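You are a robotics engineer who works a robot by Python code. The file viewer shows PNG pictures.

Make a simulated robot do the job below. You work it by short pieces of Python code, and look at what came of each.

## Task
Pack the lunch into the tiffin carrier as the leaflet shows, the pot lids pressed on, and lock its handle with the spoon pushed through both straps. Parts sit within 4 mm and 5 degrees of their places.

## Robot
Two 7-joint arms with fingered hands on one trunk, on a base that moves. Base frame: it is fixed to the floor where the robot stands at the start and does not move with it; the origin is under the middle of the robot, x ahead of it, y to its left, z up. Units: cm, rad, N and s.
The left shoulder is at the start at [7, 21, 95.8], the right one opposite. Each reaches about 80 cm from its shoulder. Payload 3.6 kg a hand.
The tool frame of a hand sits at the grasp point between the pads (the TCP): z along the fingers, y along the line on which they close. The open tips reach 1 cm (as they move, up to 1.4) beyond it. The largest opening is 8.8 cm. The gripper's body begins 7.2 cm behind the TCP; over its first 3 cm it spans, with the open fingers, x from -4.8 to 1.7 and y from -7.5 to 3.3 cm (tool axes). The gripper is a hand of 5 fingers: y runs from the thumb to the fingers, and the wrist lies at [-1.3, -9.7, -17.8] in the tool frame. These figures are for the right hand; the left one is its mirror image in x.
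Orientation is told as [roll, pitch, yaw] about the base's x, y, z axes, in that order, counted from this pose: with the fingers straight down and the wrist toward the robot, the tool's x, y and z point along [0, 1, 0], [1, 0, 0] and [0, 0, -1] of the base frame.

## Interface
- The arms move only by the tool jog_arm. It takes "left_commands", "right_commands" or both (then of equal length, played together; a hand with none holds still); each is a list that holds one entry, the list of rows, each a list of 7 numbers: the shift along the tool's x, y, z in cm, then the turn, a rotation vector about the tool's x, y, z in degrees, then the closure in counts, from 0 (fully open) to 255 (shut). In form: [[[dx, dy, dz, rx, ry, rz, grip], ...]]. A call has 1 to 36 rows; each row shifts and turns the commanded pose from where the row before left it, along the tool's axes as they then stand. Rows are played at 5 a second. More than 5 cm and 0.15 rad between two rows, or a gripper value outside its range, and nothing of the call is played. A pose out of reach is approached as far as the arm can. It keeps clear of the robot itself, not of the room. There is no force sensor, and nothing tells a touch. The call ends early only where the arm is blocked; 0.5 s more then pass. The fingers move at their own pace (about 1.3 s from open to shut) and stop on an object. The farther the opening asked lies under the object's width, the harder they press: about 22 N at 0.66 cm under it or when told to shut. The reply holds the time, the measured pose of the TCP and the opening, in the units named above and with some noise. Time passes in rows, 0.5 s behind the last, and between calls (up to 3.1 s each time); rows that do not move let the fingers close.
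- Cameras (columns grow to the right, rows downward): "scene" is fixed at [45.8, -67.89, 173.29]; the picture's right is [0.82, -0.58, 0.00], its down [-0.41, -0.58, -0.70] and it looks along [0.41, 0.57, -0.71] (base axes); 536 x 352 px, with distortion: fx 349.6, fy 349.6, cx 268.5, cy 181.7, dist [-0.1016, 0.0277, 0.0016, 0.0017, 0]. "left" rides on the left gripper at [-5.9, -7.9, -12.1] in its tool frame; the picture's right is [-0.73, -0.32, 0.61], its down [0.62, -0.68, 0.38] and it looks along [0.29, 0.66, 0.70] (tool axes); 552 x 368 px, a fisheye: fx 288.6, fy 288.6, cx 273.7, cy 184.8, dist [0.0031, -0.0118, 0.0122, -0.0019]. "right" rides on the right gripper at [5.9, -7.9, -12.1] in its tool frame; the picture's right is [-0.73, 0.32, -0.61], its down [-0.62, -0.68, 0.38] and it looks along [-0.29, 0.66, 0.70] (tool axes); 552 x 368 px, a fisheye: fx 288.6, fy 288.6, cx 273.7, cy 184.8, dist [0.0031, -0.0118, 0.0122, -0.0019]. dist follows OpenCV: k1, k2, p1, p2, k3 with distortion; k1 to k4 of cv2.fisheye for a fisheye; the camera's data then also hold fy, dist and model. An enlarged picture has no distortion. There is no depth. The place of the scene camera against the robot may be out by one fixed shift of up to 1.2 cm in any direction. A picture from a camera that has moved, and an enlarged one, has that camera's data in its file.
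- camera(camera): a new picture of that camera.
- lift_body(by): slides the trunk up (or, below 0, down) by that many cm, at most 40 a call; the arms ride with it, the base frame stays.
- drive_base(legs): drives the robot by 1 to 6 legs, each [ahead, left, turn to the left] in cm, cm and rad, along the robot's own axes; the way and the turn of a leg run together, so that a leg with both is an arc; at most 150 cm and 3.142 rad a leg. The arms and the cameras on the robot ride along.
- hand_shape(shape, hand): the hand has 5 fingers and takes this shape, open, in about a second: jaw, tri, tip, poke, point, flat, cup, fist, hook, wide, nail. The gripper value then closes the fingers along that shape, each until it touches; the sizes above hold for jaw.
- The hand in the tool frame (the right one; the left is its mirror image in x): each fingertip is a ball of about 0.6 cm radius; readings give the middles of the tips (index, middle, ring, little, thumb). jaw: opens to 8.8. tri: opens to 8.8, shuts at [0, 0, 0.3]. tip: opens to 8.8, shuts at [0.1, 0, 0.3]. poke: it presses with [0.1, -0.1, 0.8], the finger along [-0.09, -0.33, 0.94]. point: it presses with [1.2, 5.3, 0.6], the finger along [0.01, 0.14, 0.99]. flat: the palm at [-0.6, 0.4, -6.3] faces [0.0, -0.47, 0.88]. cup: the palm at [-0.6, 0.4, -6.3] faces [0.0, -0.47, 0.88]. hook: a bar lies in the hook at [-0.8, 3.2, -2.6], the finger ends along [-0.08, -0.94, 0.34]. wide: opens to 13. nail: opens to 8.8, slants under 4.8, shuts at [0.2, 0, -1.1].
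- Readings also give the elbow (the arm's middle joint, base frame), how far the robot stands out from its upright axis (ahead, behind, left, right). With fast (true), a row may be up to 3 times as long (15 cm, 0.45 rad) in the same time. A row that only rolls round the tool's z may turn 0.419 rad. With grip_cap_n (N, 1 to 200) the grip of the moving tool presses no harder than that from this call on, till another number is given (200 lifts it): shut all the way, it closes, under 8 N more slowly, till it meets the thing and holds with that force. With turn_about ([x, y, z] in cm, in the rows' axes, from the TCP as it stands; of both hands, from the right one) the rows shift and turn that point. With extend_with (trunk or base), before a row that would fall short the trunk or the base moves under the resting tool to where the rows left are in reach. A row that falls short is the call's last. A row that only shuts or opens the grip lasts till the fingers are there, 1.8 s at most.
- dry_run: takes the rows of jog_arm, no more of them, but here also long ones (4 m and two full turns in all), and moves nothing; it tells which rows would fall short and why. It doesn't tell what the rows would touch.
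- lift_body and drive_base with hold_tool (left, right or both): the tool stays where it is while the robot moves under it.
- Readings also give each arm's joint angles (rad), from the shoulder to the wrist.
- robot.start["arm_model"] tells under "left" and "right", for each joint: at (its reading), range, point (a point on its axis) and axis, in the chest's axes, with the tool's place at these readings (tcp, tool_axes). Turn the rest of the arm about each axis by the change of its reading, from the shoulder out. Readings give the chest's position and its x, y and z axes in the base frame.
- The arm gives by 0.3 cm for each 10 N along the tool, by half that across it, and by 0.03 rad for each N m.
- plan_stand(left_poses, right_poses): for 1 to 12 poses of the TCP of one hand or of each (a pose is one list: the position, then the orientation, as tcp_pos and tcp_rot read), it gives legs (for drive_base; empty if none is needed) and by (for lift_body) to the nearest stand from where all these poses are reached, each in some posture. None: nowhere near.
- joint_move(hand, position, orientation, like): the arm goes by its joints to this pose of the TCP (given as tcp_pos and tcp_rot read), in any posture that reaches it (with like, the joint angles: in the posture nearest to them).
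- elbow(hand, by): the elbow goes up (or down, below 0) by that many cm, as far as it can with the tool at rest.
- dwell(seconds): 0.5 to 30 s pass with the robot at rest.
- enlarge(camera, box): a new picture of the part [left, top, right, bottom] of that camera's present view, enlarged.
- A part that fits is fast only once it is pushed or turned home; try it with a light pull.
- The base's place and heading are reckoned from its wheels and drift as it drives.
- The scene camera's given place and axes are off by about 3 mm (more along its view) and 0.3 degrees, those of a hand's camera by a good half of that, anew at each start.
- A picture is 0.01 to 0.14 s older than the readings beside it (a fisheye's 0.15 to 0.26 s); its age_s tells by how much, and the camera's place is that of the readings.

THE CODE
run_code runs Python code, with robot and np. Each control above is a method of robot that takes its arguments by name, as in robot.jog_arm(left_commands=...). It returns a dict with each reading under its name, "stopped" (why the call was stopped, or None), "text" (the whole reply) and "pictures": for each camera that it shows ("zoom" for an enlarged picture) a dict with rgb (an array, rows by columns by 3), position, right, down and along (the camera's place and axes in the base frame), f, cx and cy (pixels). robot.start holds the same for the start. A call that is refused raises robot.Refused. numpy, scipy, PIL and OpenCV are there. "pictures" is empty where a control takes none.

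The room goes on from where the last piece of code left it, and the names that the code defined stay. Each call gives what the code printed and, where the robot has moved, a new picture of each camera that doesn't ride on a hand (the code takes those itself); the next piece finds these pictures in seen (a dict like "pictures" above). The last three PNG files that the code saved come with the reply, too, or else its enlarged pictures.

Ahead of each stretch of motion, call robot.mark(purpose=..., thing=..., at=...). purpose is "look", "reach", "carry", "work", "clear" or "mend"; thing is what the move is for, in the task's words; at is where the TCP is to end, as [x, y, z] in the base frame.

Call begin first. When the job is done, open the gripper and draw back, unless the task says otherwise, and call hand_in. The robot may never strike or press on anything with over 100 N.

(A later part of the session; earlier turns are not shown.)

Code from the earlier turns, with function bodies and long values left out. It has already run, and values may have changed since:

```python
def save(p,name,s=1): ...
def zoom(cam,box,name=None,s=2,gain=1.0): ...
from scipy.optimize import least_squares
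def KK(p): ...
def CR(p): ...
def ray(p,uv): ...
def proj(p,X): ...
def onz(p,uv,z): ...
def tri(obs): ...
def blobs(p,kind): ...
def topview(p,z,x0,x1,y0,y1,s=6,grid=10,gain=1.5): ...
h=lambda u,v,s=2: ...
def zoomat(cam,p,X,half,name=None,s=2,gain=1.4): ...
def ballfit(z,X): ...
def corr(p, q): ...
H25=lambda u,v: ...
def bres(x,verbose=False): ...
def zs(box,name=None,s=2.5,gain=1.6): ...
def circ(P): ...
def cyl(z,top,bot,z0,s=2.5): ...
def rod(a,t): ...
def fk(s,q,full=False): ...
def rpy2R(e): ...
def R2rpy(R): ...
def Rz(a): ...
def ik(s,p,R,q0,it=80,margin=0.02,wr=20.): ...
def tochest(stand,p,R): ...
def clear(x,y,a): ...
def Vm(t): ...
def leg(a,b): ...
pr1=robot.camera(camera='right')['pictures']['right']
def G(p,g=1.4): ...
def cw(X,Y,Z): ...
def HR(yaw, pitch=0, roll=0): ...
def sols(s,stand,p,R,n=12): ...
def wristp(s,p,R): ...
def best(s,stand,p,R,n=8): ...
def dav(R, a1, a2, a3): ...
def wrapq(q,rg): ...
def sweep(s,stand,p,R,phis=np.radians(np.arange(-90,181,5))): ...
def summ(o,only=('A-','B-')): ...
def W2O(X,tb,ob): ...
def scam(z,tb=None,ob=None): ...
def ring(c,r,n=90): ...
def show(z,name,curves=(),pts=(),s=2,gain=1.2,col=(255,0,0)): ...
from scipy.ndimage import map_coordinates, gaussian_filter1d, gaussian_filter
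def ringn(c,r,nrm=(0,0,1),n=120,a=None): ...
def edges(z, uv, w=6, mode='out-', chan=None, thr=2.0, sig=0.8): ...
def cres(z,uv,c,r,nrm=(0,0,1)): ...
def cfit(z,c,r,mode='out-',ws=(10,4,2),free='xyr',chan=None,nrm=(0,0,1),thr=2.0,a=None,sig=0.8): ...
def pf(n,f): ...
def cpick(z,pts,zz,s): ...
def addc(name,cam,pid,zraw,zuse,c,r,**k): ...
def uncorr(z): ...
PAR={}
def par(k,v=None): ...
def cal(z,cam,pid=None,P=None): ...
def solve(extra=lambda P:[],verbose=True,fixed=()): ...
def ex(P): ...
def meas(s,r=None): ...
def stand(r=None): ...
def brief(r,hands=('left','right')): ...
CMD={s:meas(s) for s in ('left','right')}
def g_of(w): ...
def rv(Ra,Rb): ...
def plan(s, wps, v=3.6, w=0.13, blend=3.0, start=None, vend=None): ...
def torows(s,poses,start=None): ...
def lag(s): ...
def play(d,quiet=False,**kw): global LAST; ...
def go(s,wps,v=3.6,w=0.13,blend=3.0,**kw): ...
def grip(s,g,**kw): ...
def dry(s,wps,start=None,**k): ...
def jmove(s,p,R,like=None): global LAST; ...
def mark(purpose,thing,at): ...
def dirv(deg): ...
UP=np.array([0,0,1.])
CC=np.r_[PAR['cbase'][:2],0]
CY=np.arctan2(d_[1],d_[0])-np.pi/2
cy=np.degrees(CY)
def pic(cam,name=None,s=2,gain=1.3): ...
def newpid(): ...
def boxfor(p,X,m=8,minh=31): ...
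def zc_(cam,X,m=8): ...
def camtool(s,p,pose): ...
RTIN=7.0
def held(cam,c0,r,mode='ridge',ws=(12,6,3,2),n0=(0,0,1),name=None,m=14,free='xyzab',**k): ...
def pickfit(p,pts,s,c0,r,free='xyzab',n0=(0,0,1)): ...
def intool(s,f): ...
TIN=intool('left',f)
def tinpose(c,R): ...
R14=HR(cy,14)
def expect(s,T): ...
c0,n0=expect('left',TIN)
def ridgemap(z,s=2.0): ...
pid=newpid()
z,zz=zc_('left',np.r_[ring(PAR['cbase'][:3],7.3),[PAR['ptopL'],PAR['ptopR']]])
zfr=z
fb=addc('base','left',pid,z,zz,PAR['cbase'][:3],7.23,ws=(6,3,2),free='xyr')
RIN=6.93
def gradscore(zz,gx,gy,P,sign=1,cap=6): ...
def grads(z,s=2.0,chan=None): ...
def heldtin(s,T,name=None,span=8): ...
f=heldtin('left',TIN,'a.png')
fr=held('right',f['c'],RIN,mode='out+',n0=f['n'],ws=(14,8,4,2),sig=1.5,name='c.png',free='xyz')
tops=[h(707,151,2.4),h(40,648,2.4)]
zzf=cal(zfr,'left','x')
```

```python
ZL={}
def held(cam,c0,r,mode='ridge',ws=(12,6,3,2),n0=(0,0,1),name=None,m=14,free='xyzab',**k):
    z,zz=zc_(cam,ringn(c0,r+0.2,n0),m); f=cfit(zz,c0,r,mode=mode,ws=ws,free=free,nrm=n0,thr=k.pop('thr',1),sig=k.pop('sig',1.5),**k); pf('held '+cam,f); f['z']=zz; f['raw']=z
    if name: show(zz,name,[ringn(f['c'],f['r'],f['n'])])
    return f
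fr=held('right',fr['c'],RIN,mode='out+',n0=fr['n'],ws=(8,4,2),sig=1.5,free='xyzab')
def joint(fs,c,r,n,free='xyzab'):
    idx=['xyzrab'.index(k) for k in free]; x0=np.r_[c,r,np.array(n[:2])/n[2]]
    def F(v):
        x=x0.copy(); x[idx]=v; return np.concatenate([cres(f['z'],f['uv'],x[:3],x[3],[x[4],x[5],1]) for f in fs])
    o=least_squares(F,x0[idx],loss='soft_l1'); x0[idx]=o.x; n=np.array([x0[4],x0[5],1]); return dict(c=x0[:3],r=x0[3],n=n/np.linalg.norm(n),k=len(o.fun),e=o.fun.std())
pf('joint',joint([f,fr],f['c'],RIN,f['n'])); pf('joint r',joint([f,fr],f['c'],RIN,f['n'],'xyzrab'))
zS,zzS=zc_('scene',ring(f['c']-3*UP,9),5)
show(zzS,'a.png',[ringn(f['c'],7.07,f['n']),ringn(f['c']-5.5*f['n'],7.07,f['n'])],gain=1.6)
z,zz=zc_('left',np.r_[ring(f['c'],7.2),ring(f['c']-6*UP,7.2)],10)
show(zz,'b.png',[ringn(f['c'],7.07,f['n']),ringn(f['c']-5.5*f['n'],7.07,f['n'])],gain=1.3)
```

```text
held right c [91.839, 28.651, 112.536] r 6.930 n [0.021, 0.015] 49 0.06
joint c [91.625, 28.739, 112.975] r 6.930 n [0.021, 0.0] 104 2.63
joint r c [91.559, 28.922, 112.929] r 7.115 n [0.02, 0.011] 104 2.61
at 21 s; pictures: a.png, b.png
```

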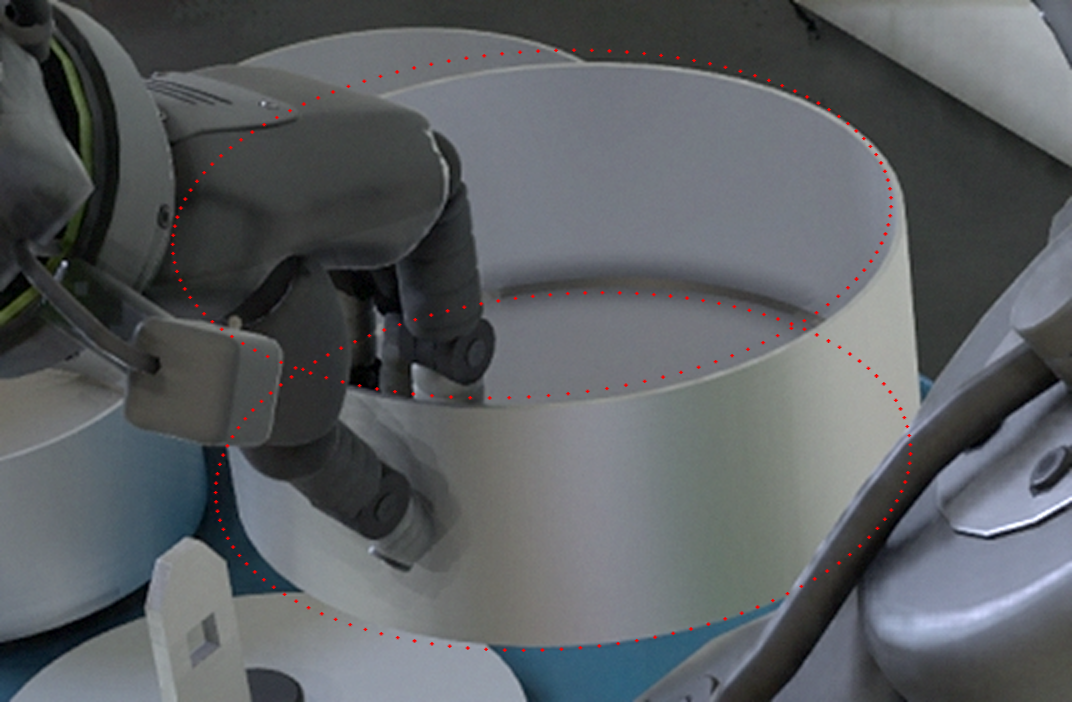

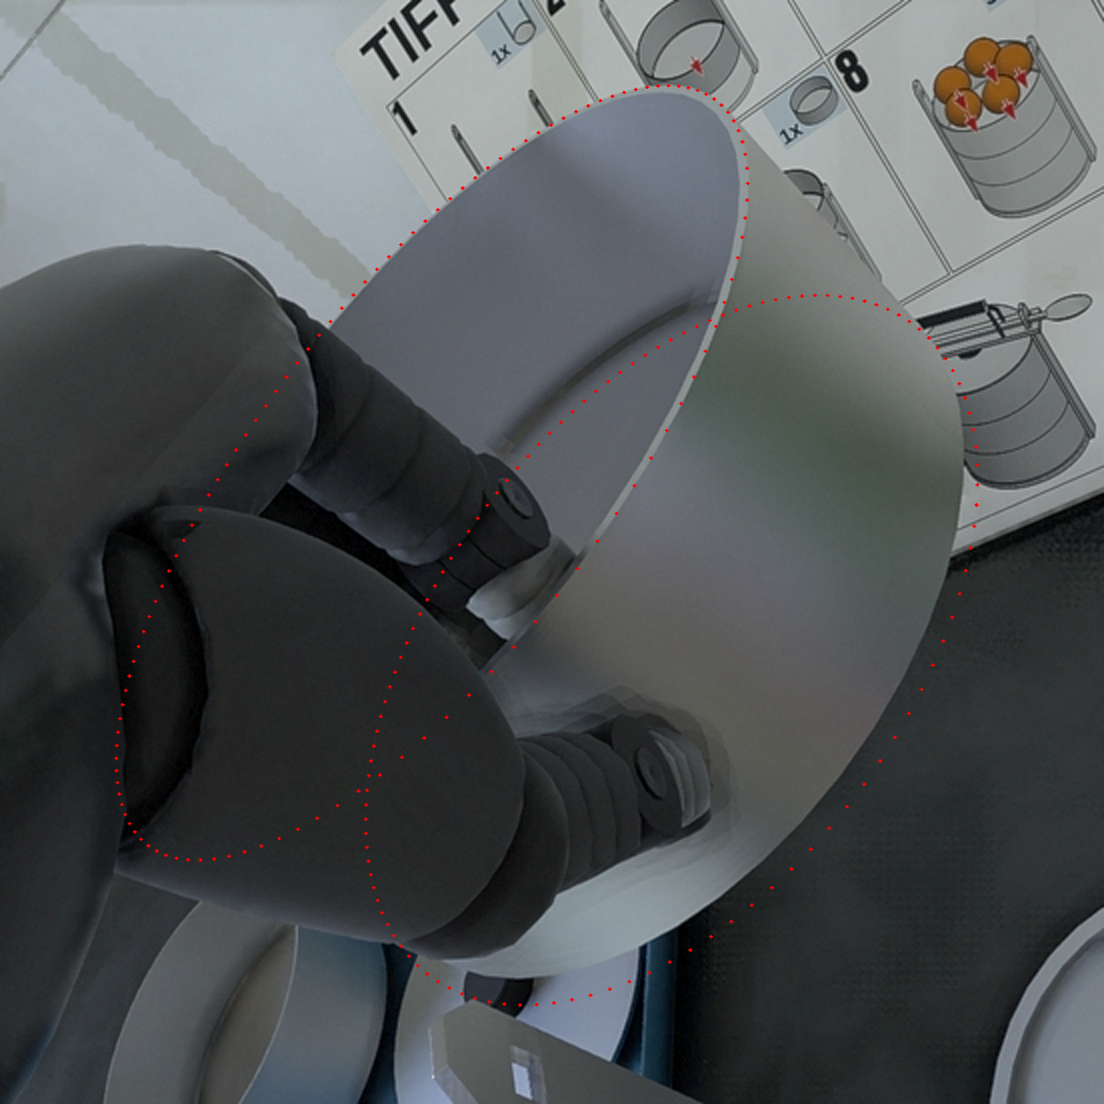

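```python
def joint(fs,c,n,r=None,pinch=None,sg=0.1,freer=False):
    x0=np.r_[c,np.array(n[:2])/n[2],0,np.zeros(3*len(fs))]
    def F(x):
        nn=np.array([x[3],x[4],1]); out=[]
        for i,f in enumerate(fs):
            out.append(cres(f['z'],f['uv'],x[:3]+x[6+3*i:9+3*i]-f.get('dh',0)*nn/np.linalg.norm(nn),f['r']+x[5],nn)/0.8)
        out+= [x[6:]/sg,[x[5]/(0.05 if freer else 0.001)]]
        if pinch is not None:
            nu=nn/np.linalg.norm(nn); d=pinch-x[:3]; out.append([(np.linalg.norm(d-nu*(nu@d))-RTIN)/0.1])
        return np.concatenate(out)
    o=least_squares(F,x0,loss='soft_l1'); x=o.x; n=np.array([x[3],x[4],1]); print('  offs',x[6:].reshape(-1,3).round(2).tolist(),'dr %.3f'%x[5]); return dict(c=x[:3],r=fs[0]['r']+x[5],n=n/np.linalg.norm(n),k=len(o.fun),e=o.fun.std())
def cc(P): d=Rz(CY).T@(np.array(P)-CC); return np.array([-d[1],d[0],d[2]])
fs=held('scene',[91.6,28.74,112.97],RTIN,n0=f['n'],ws=(6,3,2),sig=1,free='xyab')
J=joint([f,fr,fs],f['c'],f['n'],pinch=CMD['left'][0]+CMD['left'][1]@[0,0,0.3],freer=True); pf('J',J)
CC=np.array([87.47,26.27,0]); CY=np.radians(25.0); cy=25.0
TIN=intool('left',J); print(TIN,cc(J['c']))
R15=HR(24.6,15)
r=go('left',[(tinpose(cw(0,4.3,110),R15),R15),(tinpose(cw(0,4.3,93.5),R15),R15),(tinpose(cw(0,3.2,92.2),R15),R15)],v=2.4,blend=2)
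pL=pic('left','a.png'); pR=pic('right','b.png')
```

```text
held scene c [91.332, 28.363, 112.97] r 7.000 n [0.024, 0.016] 54 0.37
  offs [[-0.45, -0.07, 0.39], [0.29, -0.0, -0.18], [-0.04, 0.04, -0.01]] dr -0.033
J c [91.533, 28.576, 112.778] r 6.897 n [0.015, 0.016] 169 0.68
(array([ 1.13,  7.24, -0.16]), array([ 0.01,  0.26, -0.97])) [ -0.37   4.66 112.78]
t 23.4 stopped None chest [48.38, 15.76, 113.92]
  left [84.41, 23.69, 90.32] [0.2, -15.0, 24.6] w 0.02 q [2.19, -0.22, -2.26, 2.33, 1.1, -1.42, 2.83] elb [77.15, 33.85, 129.85]
  lag [-0.11 -0.01  0.15] [0.21 0.08 0.04]
at 23 s; pictures: scene, a.png, b.png
```

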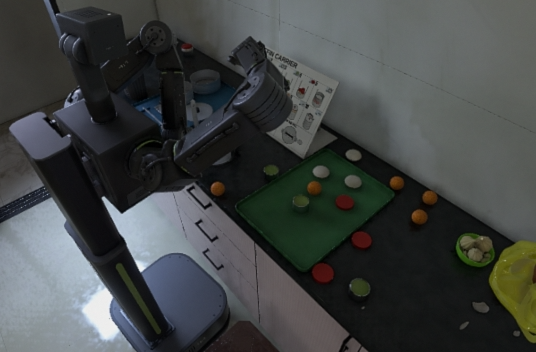

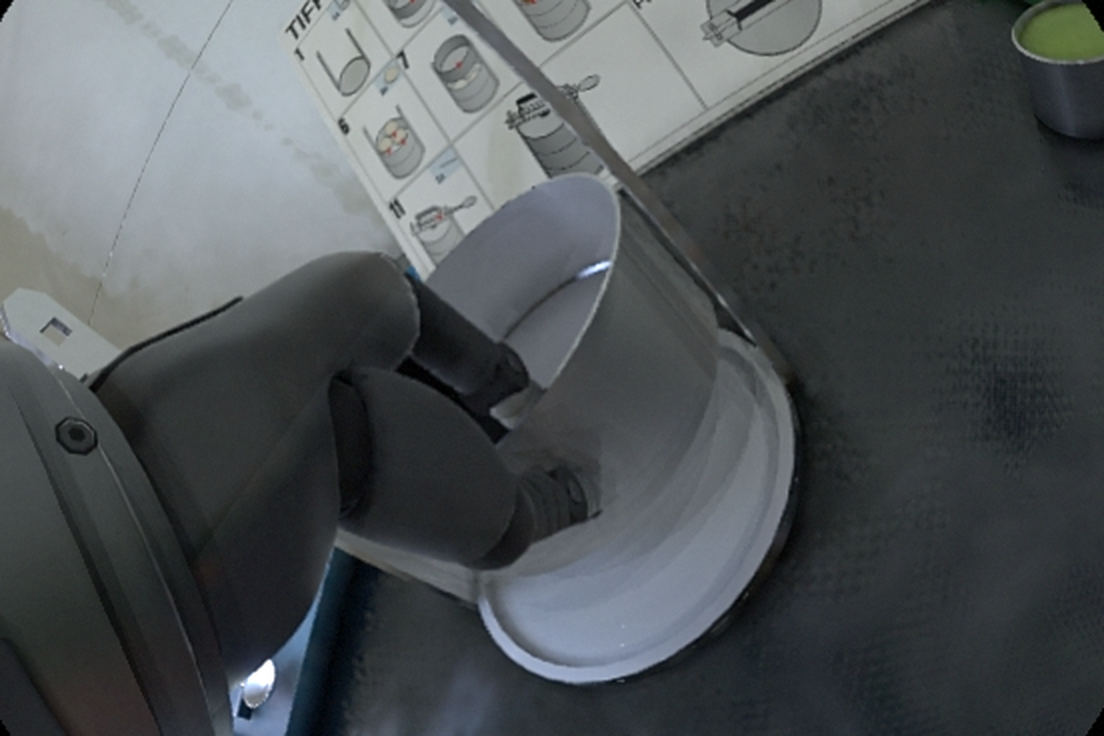

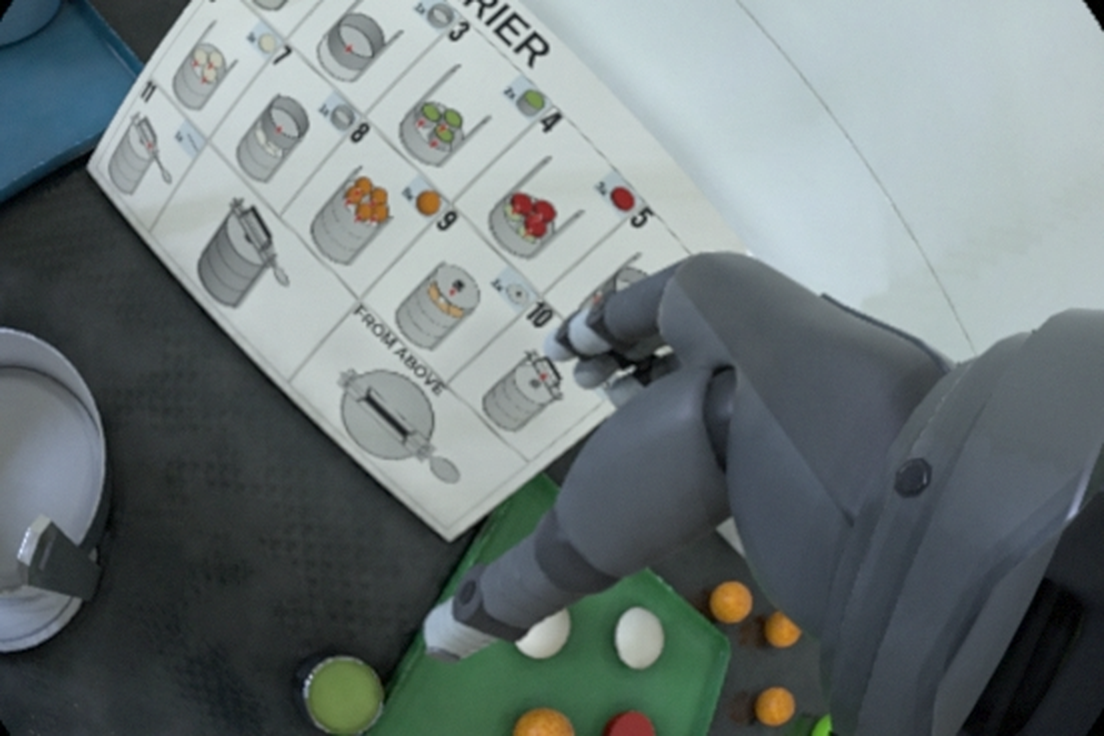

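```python
f=heldtin('left',TIN,span=4); print(intool('left',f),cc(f['c']))
zl=f['z']; z,zl2=zc_('left',ring(CC+85.47*UP,7.3),8); fb=cfit(zl2,CC+85.47*UP,7.25,ws=(8,4,2),free='xyr',thr=3); pf('base L',fb); print(cc(fb['c']))
show(zl2,'a.png',[ringn(fb['c'],fb['r']),ringn(f['c'],RIN,f['n'])])
z=zoom('right',[0,130,40,345]); zz=cal(z,'right','x')
fr=cfit(zz,f['c'],RIN,mode='out+',ws=(12,6,3,2),free='xyz',nrm=f['n']); fr=cfit(zz,fr['c'],RIN,mode='out+',ws=(3,2),free='xyzab',nrm=f['n']); fr['z']=zz; pf('tin R',fr); print(cc(fr['c']))
fb2=cfit(zz,CC+85.47*UP,7.25,ws=(6,3,2),free='xy',thr=3); pf('base R',fb2); print(cc(fb2['c']))
show(zz,'b.png',[ringn(fb2['c'],fb2['r']),ringn(fr['c'],RIN,fr['n'])],s=2.4)
J=joint([f,fr],f['c'],f['n'],pinch=CMD['left'][0]+CMD['left'][1]@[0,0,0.3],freer=True); pf('J',J); print(cc(J['c']))
```

```text
tin [-2.8  0.  -2. ] c [90.393, 27.608, 92.678] r 6.930 n [-0.027, 0.004] 61 0.20
(array([ 1.11,  7.37, -0.62]), array([ 0.01,  0.24, -0.97])) [ 0.02  3.21 92.68]
base L c [87.451, 26.322, 85.47] r 7.331 n [0.0, 0.0] 66 0.20
[-0.05  0.   85.47]
tin R c [90.66, 27.636, 92.217] r 6.930 n [-0.025, 0.017] 69 0.23
[ 0.11  3.47 92.22]
base R c [87.889, 26.312, 85.47] r 7.250 n [0.0, 0.0] 31 0.19
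[ 0.14  0.4  85.47]
  offs [[-0.07, 0.02, 0.1], [0.21, 0.0, -0.1]] dr -0.077
J c [90.47, 27.51, 92.576] r 6.853 n [-0.031, 0.003] 138 0.41
[ 0.14  3.24 92.58]
at 23 s; pictures: a.png, b.png
```

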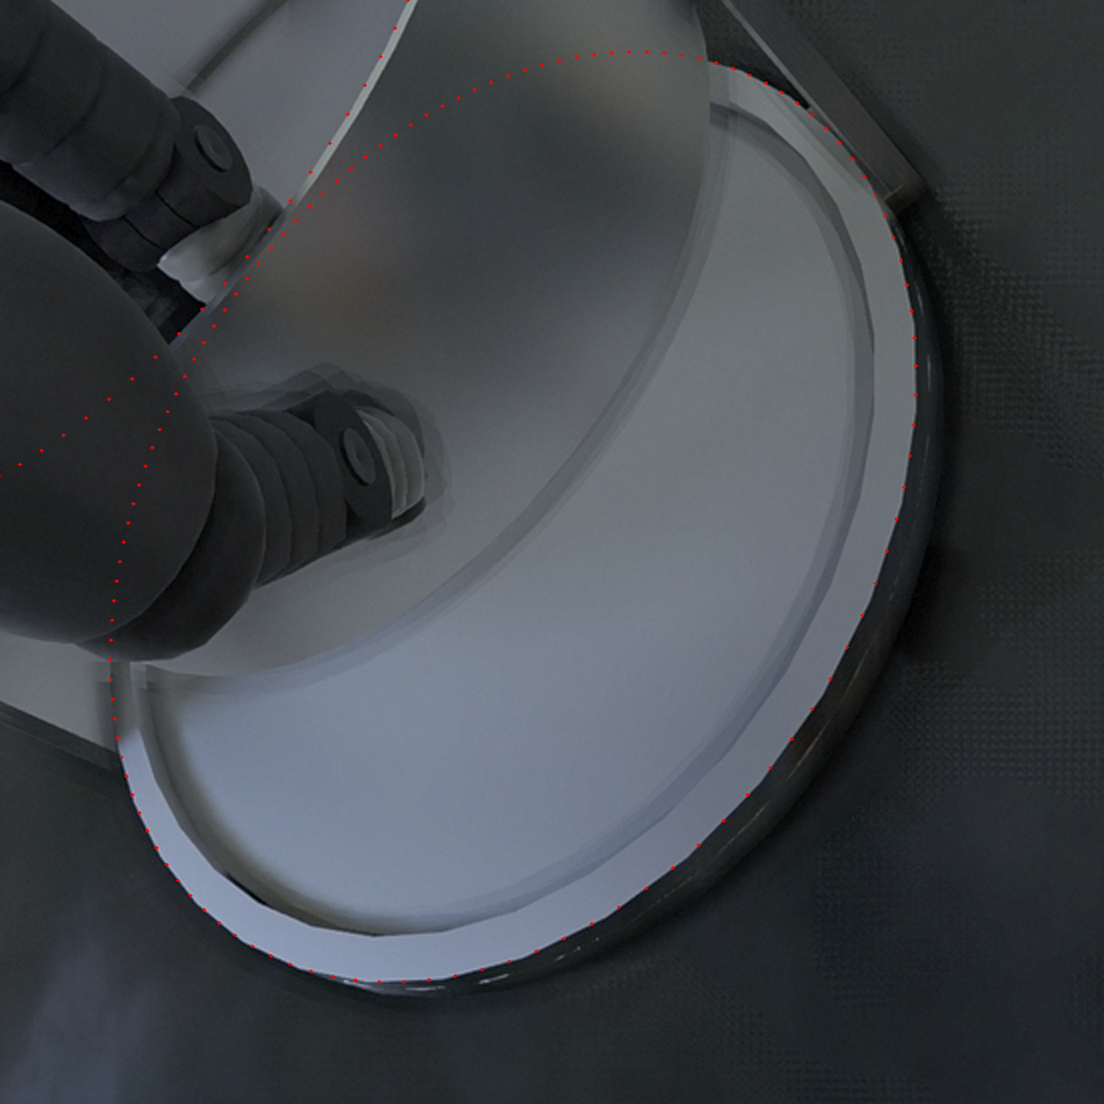

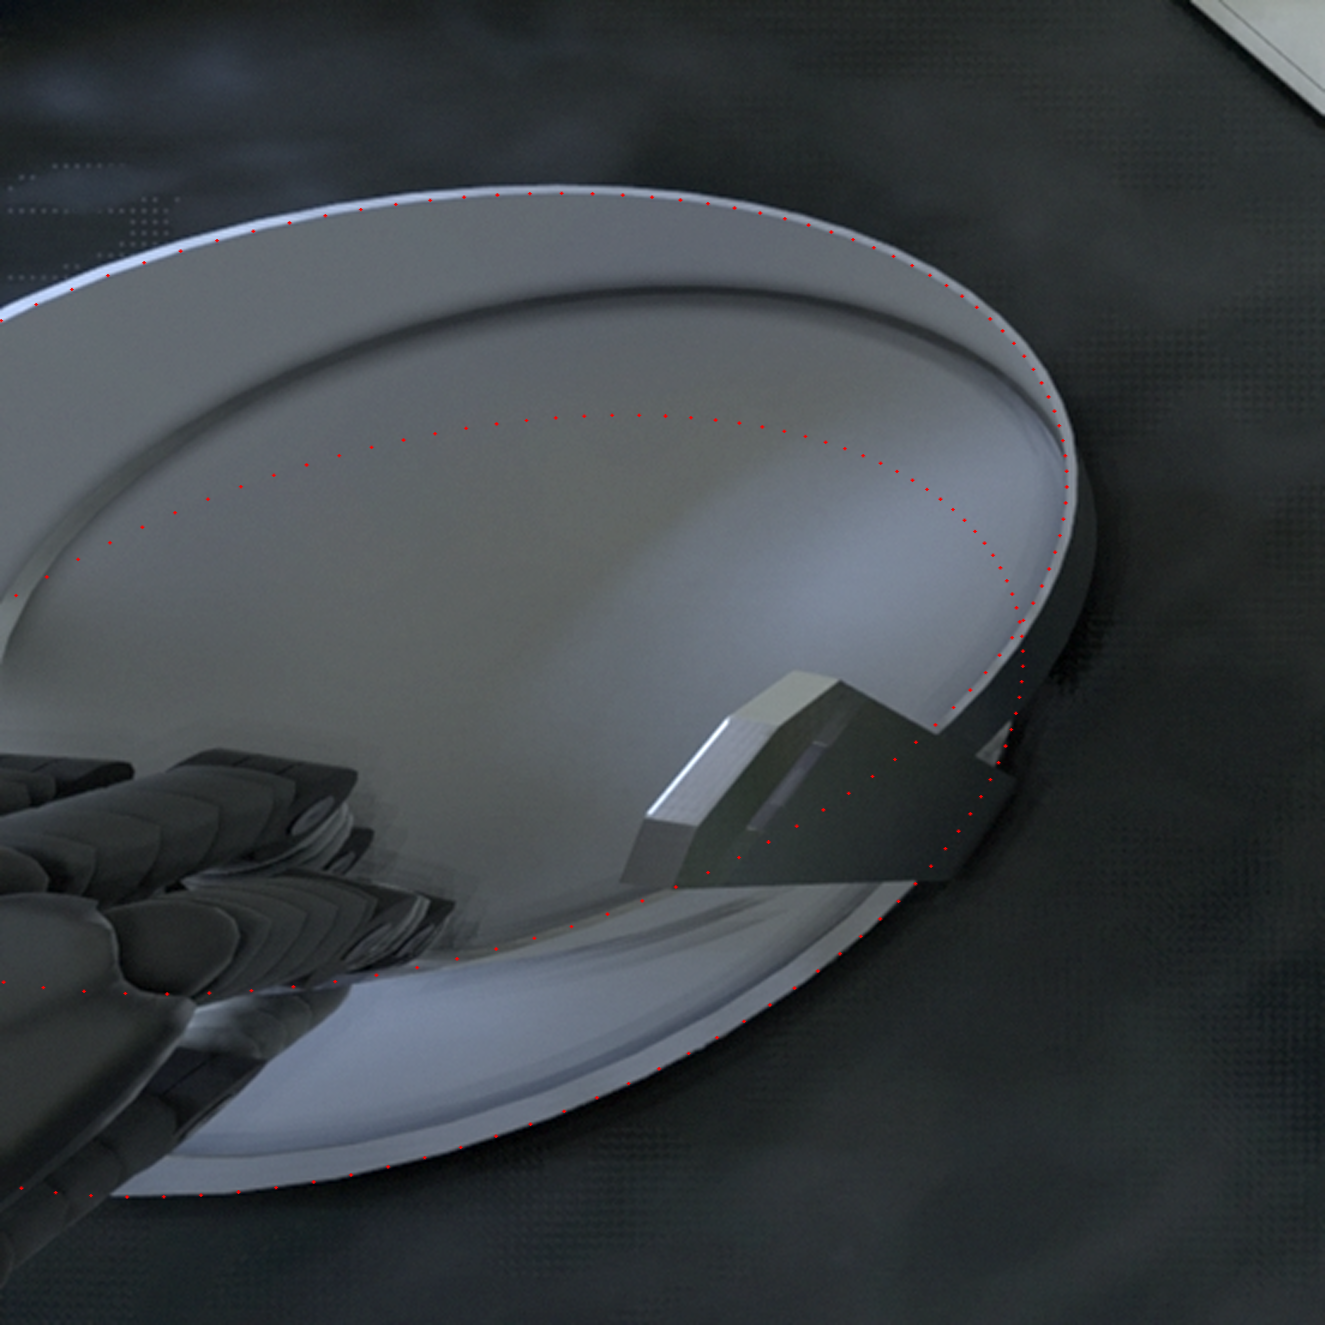

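```python
print(pr1['position'],pR['position'],np.degrees(rv(CR(pr1).T,CR(pR).T)))
def cv_(X,Y,Z=0): return Rz(CY)@np.array([Y,-X,Z])
def rotabout(s,c,Rn,d=(0,0,0)):
    p,R=CMD[s]; return np.array(c)+np.array(d)+Rn@R.T@(p-np.array(c))
foot=f['c']-5.6*f['n']; print('foot',cc(foot))
R13=HR(24.6,13.6)
p1=rotabout('left',foot,R13,cv_(-0.1,-3.27,-0.85))
r=go('left',[(p1,R13)],v=1.5)
def seatcheck(T,zb,rb=7.25,mode='out-',name='a.png'):
    f=heldtin('left',T,span=4); z,zl2=zc_('left',ring(CC+zb*UP,7.3),8); fb=cfit(zl2,CC+zb*UP,rb,ws=(8,4,2),free='xyz',thr=3,mode=mode); pf('base L',fb)
    print('rim',cc(f['c']),'foot',cc(f['c']-5.6*f['n']),'base',cc(fb['c']))
    show(zl2,name,[ringn(fb['c'],fb['r']),ringn(f['c'],RIN,f['n']),ringn(f['c']-5.2*f['n'],7.05,f['n'])]); return f,fb
TIN=(np.array([1.11,7.37,-0.62]),np.array([0.01,0.24,-0.97])/np.linalg.norm([0.01,0.24,-0.97]))
f,fb=seatcheck(TIN,85.6)
z=zoom('right',[0,150,40,365]); zz=cal(z,'right','x')
fr=cfit(zz,f['c']+[0.4,0,-0.3],RIN,mode='out+',ws=(12,6,3,2),free='xyz',nrm=f['n']); pf('tin R',fr); print(cc(fr['c']))
show(zz,'b.png',[ringn(fb2['c'],fb2['r']),ringn(fr['c'],RIN,fr['n'])],s=2)
```

```text
[ 92.48  15.44 124.53] [ 92.8   15.33 124.28] [ 0.   -0.16  0.08]
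foot [ 0.11  3.34 87.08]
t 24.5 stopped None chest [48.44, 15.58, 113.81]
  left [81.75, 22.4, 89.54] [0.3, -13.6, 24.6] w 0.02 q [2.2, -0.3, -2.22, 2.36, 1.16, -1.42, 2.92] elb [76.61, 31.4, 129.01]
  lag [ 0.16 -0.05  0.05] [0.24 0.13 0.1 ]
tin [0.8 0.  0. ] c [87.073, 26.164, 91.928] r 6.930 n [0.009, 0.016] 60 0.24
base L c [87.247, 26.122, 85.663] r 7.250 n [0.0, 0.0] 53 0.24
rim [-0.07 -0.4  91.93] foot [-0.01 -0.49 86.33] base [ 0.04 -0.27 85.66]
tin R c [87.919, 26.327, 91.639] r 6.930 n [0.009, 0.016] 60 0.34
[ 0.14  0.43 91.64]
at 25 s; pictures: scene, a.png, b.png
```

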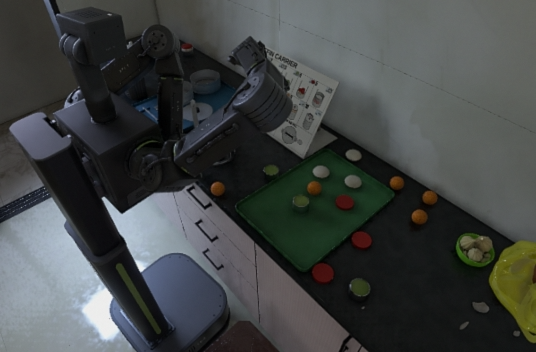

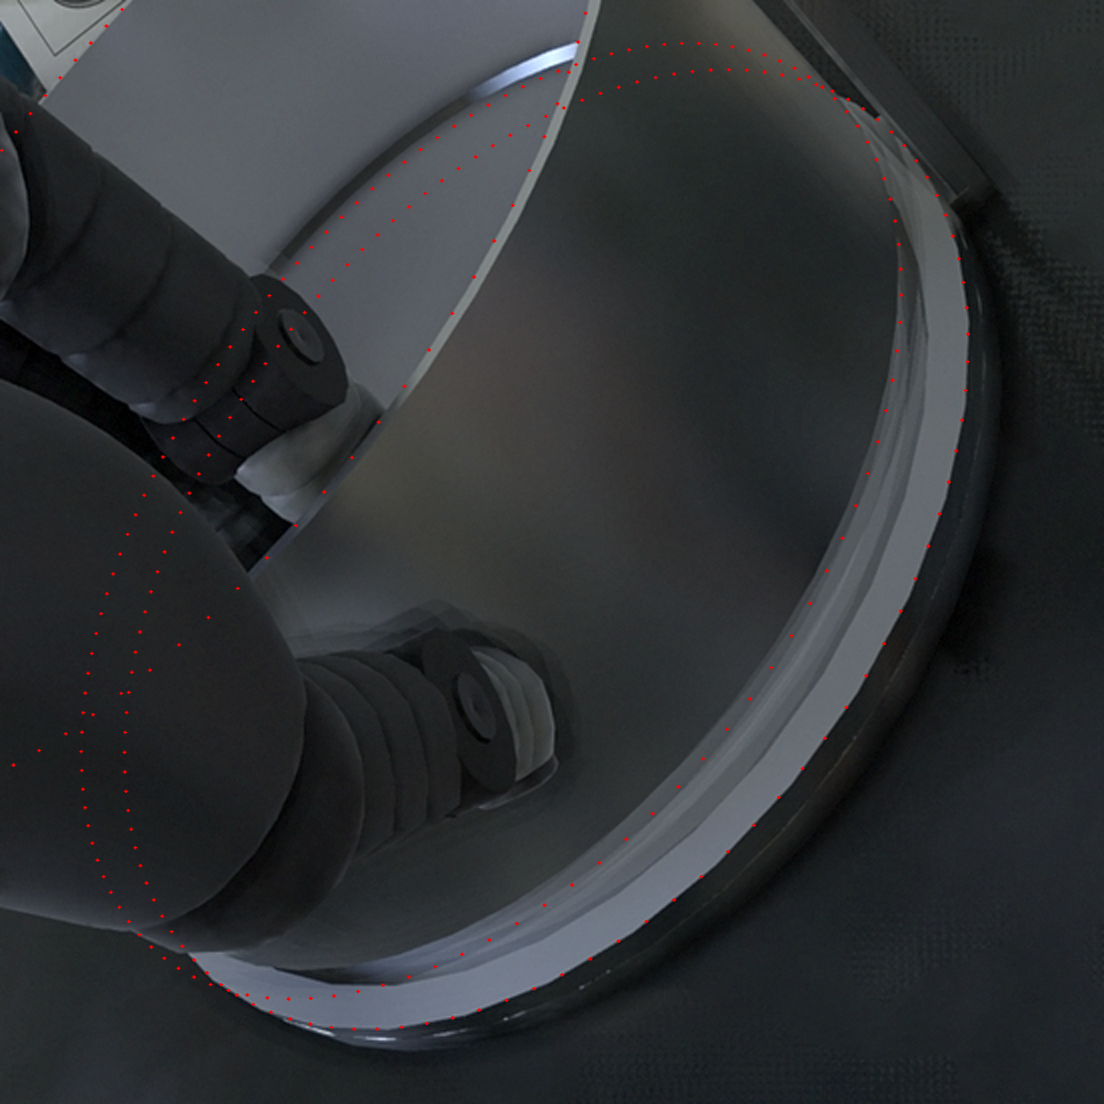

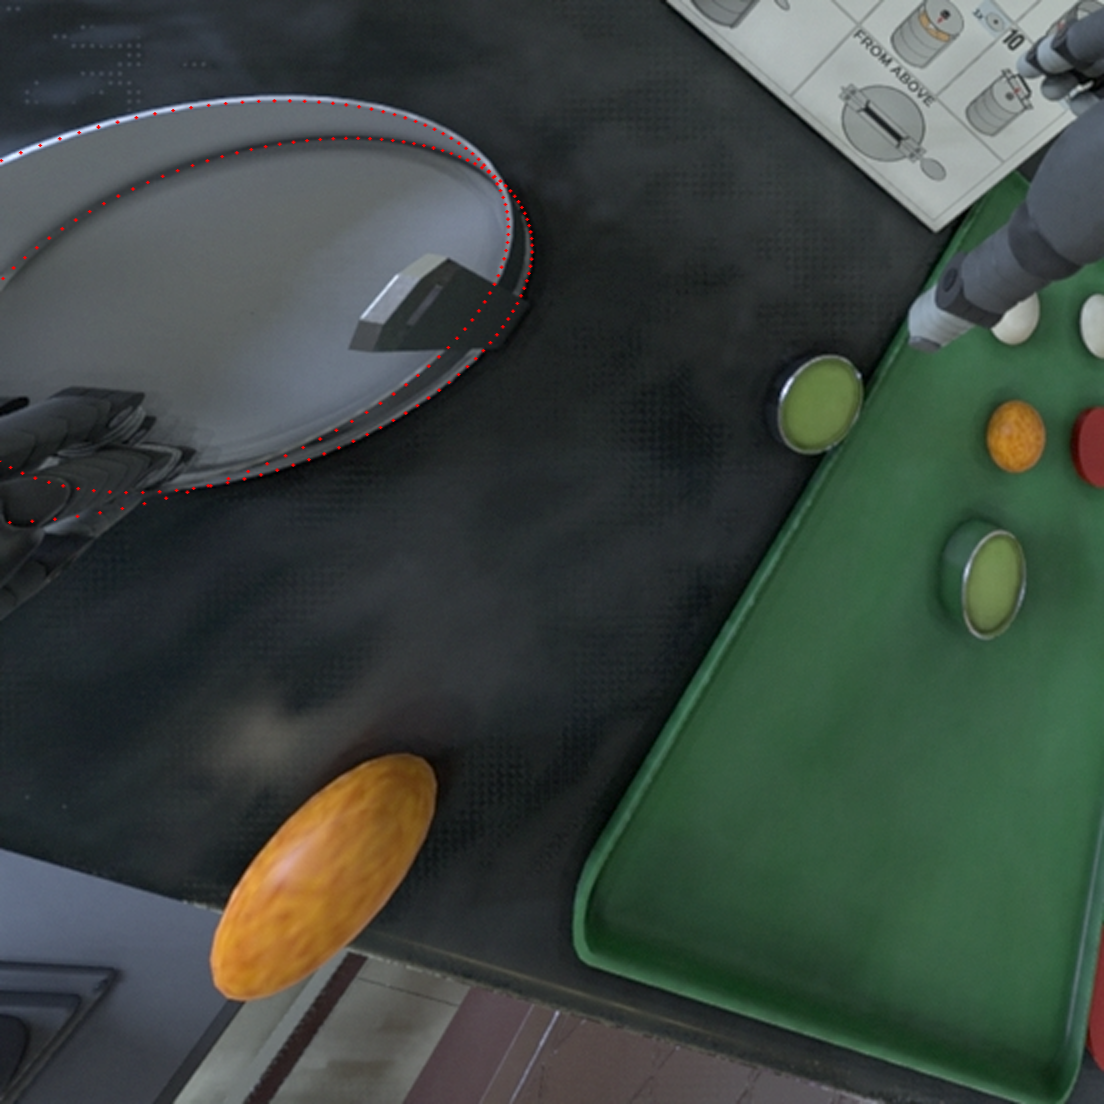

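```python
p,R=CMD['left']; p2=p+cv_(0.02,0.13,-1.3); R2=HR(24.6,13.8)
dry('left',[(p2,R2)])
r=go('left',[(p+cv_(0.02,0.13,-0.4),R2),(p2,R2)],v=0.6,blend=0.3)
mark('clear','first tin',p2+cv_(0,3,8))
r=grip('left',g_of(2.4))
c=CC+90.85*UP
fl=held('left',c,RIN,mode='out+',ws=(20,10,5,2),sig=1.2,free='xyz',name='a.png'); fl=cfit(fl['z'],fl['c'],RIN,mode='out+',ws=(3,2),free='xyzab'); pf('L',fl)
z,zl2=zc_('left',ring(CC+85.6*UP,7.3),8); fb=cfit(zl2,CC+85.6*UP,7.25,ws=(8,4,2),free='xyz',thr=3); pf('base',fb); show(zl2,'b.png')
print(cc(fl['c']),cc(fb['c']))
```

```text
dry: every row is in reach
left fingertips at the last pose, as now bent (base frame): [[82.4, 22.3, 87.9], [81.7, 23.5, 88.0], [81.3, 24.8, 88.3], [81.1, 26.2, 89.5], [81.3, 22.2, 87.9]]
t 25.6 stopped None chest [48.41, 15.83, 113.88]
  left [81.7, 22.51, 88.54] [0.1, -14.0, 24.6] w 0.02 q [2.18, -0.33, -2.25, 2.35, 1.14, -1.42, 2.95] elb [76.89, 30.88, 128.52]
  lag [-0.02  0.03  0.35] [ 0.13 -0.14  0.05]
t 27.1 stopped None chest [48.51, 15.63, 113.8]
  left [81.6, 22.44, 88.22] [0.0, -13.9, 24.6] w 2.51 q [2.17, -0.34, -2.26, 2.35, 1.13, -1.42, 2.96] elb [76.93, 30.51, 128.55]
  lag [-0.12 -0.04  0.03] [ 0.03 -0.06  0.04]
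held left c [87.647, 26.294, 90.897] r 6.930 n [0.0, 0.0] 66 0.27
L c [87.672, 26.306, 90.896] r 6.930 n [0.0, -0.003] 64 0.11
base c [87.379, 26.072, 85.802] r 7.250 n [0.0, 0.0] 38 0.39
[ 0.05  0.2  90.9 ] [ 0.14 -0.17 85.8 ]
at 27 s; pictures: scene, a.png, b.png
```

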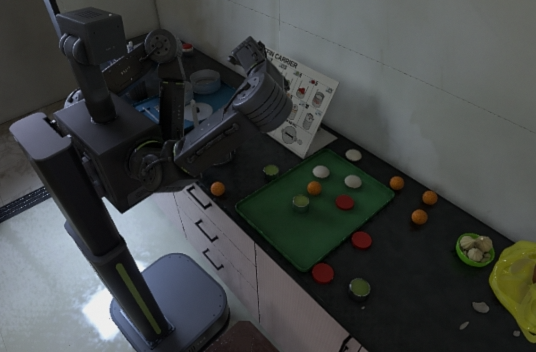

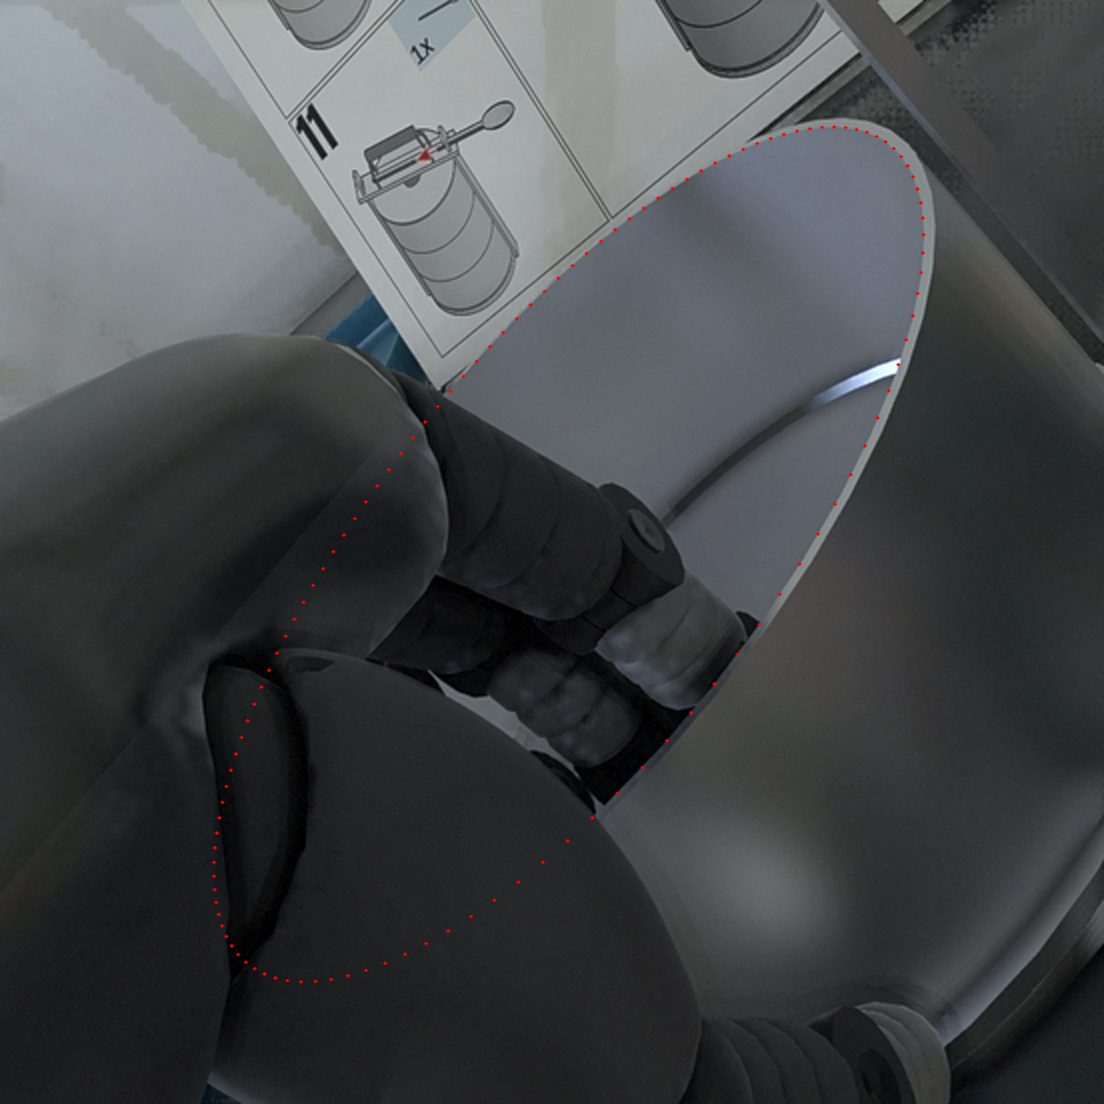

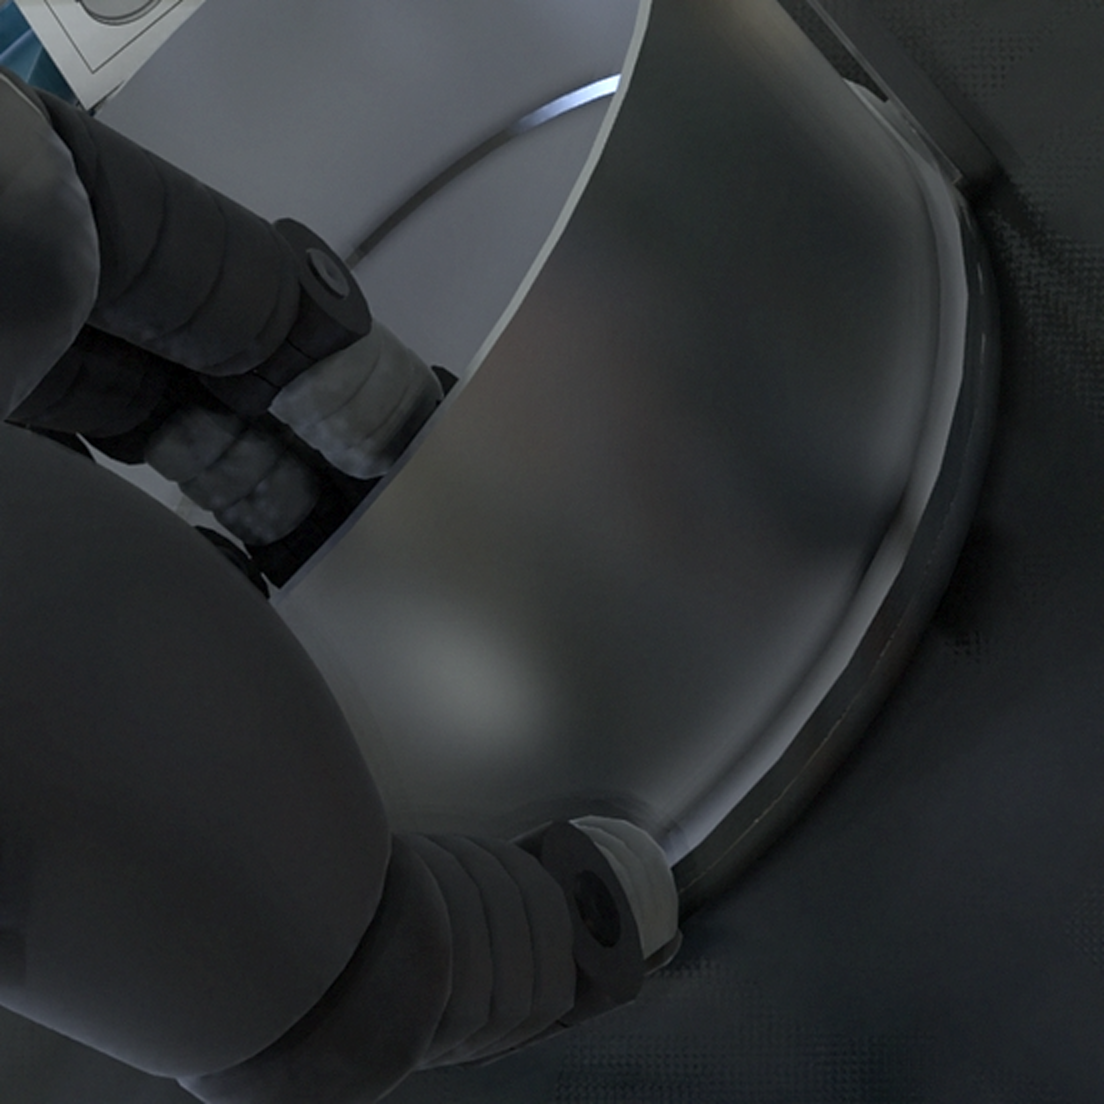

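```python
PARK=(np.array([86,52,109.]),HR(-15,0))
p,R=CMD['left']
WL=[(p+[0,0,4.5],HR(24.6,10)),(cw(0,-2,103),HR(24.6,4)),(cw(-1,0,109.5),HR(22,2)),(PARK[0],PARK[1])]
dry('left',WL)
pot1=np.array([96.85,3.55,87.9])
for yaw in (60,75,90,100):
    for roll in (30,40): print(yaw,roll,summ(sweep('right',stand(),pot1-UP,HR(yaw,0,roll))),'| place',summ(sweep('right',stand(),cw(0,3.7,88),HR(cy+80,0,roll))))
Rp=HR(85,0,38)
dry('right',[(pot1+[0,0,7],Rp),(pot1-UP,Rp),(pot1+[0,0,7],Rp),(cw(9,-9,96),HR(105,0,38)),(cw(0,-6,96),HR(105,0,38)),(cw(0,3.7,95),HR(105,0,38)),(cw(0,3.7,88),HR(105,0,38))])
```

```text
dry: every row is in reach
left fingertips at the last pose, as now bent (base frame): [[87.6, 51.1, 108.9], [87.9, 52.5, 108.9], [88.3, 53.8, 109.2], [88.9, 55.0, 110.2], [84.2, 52.5, 109.0]]
60 30 A- 119..145 best 130 m0.15 ; B- 40..115 best 59 m0.15 | place B- 35..145 best 70 m0.40
60 40 A- 125..140 best 135 m0.11 ; B- 14..119 best 45 m0.11 | place B- 14..145 best 59 m0.33
75 30 A- 115..150 best 130 m0.20 ; B- 35..115 best 55 m0.20 | place B- 35..145 best 70 m0.40
75 40 A- 119..150 best 130 m0.14 ; B- 14..115 best 35 m0.14 | place B- 14..145 best 59 m0.33
90 30 A- 115..155 best 135 m0.29 ; B- 35..115 best 59 m0.29 | place B- 35..145 best 70 m0.40
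90 40 A- 115..155 best 130 m0.22 ; B- 25..110 best 40 m0.22 | place B- 14..145 best 59 m0.33
100 30 A- 115..155 best 135 m0.31 ; B- 40..115 best 65 m0.36 | place B- 35..145 best 70 m0.40
100 40 A- 115..155 best 135 m0.29 ; B- 29..110 best 50 m0.29 | place B- 14..145 best 59 m0.33
dry: right hand would fall short: row 4, 5, 6 (row 4: joint 4 at its end (1 is at the shoulder); short by 12.1 cm and 0.244 rad; another posture of the arm reaches the last pose; with extend_with the robot looks for a place from which the rows are in reach)
right fingertips at the last pose, as now bent (base frame): [[89.2, 32.5, 87.5], [90.3, 32.9, 88.3], [91.2, 33.1, 89.4], [91.3, 32.9, 91.5], [92.1, 23.0, 87.9]]
at 27 s; pictures: scene
```

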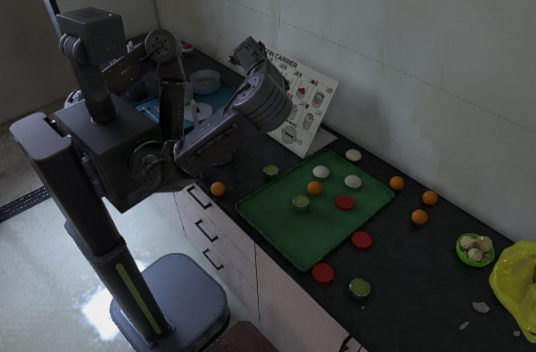

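```python
Rp=HR(90,0,35); Rq=HR(105,0,35)
dry('right',[(pot1+[0,0,7],Rp),(pot1-UP,Rp),(pot1+[0,0,7],Rp),(cw(14,0,110),Rq),(cw(0,3.7,110),Rq),(cw(0,3.7,88),Rq)])
mark('clear','first tin',PARK[0])
r=go('left',WL,v=3.2,blend=[1.5,3,3])
mark('reach','first pot',pot1-UP)
r=robot.hand_shape(shape='tip',hand='right'); LAST=r; print(r['right_fingertips'],r['right_grip_width'])
r=go('right',[(pot1+[0.5,1,14],HR(65,0,25),g_of(8.2)),(pot1+[0,0,5],Rp,g_of(7.6))],v=3.6,w=0.14,blend=6); print(r['right_fingertips'])
pL=pic('left','a.png'); pR=pic('right','b.png')
```

```text
dry: every row is in reach
right fingertips at the last pose, as now bent (base frame): [[89.2, 32.5, 87.5], [90.3, 32.9, 88.3], [91.3, 33.2, 89.3], [91.5, 33.0, 91.4], [92.1, 23.0, 87.9]]
t 31.8 stopped None chest [48.41, 15.9, 113.82]
  left [86.06, 52.14, 109.19] [-0.3, 0.0, -14.9] w 2.55 q [2.46, 1.37, -2.08, 2.13, 1.72, -1.17, 0.3] elb [51.36, 68.09, 119.42]
  lag [0.06 0.14 0.19] [-0.33  0.09  0.1 ]
[[-0.03, 4.79, 0.17], [-0.83, -0.29, -3.61], [-2.12, -0.63, -4.23], [-2.98, -0.65, -4.83], [-0.04, -4.97, 0.1]] 8.61
t 36.3 stopped None chest [48.34, 15.85, 113.45]
  right [96.84, 3.69, 92.94] [-35.1, -0.1, 90.1] w 7.46 q [1.98, 1.37, -2.21, 2.33, 1.11, -0.52, -0.4] elb [73.13, -30.92, 115.1]
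  lag [-0.01  0.14  0.04] [ 0.11 -0.06  0.13]
[[0.0, 4.35, 0.22], [-0.84, -0.28, -4.05], [-2.18, -0.63, -4.56], [-3.1, -0.75, -5.16], [-0.05, -4.37, 0.18]]
at 36 s; pictures: scene, a.png, b.png
```

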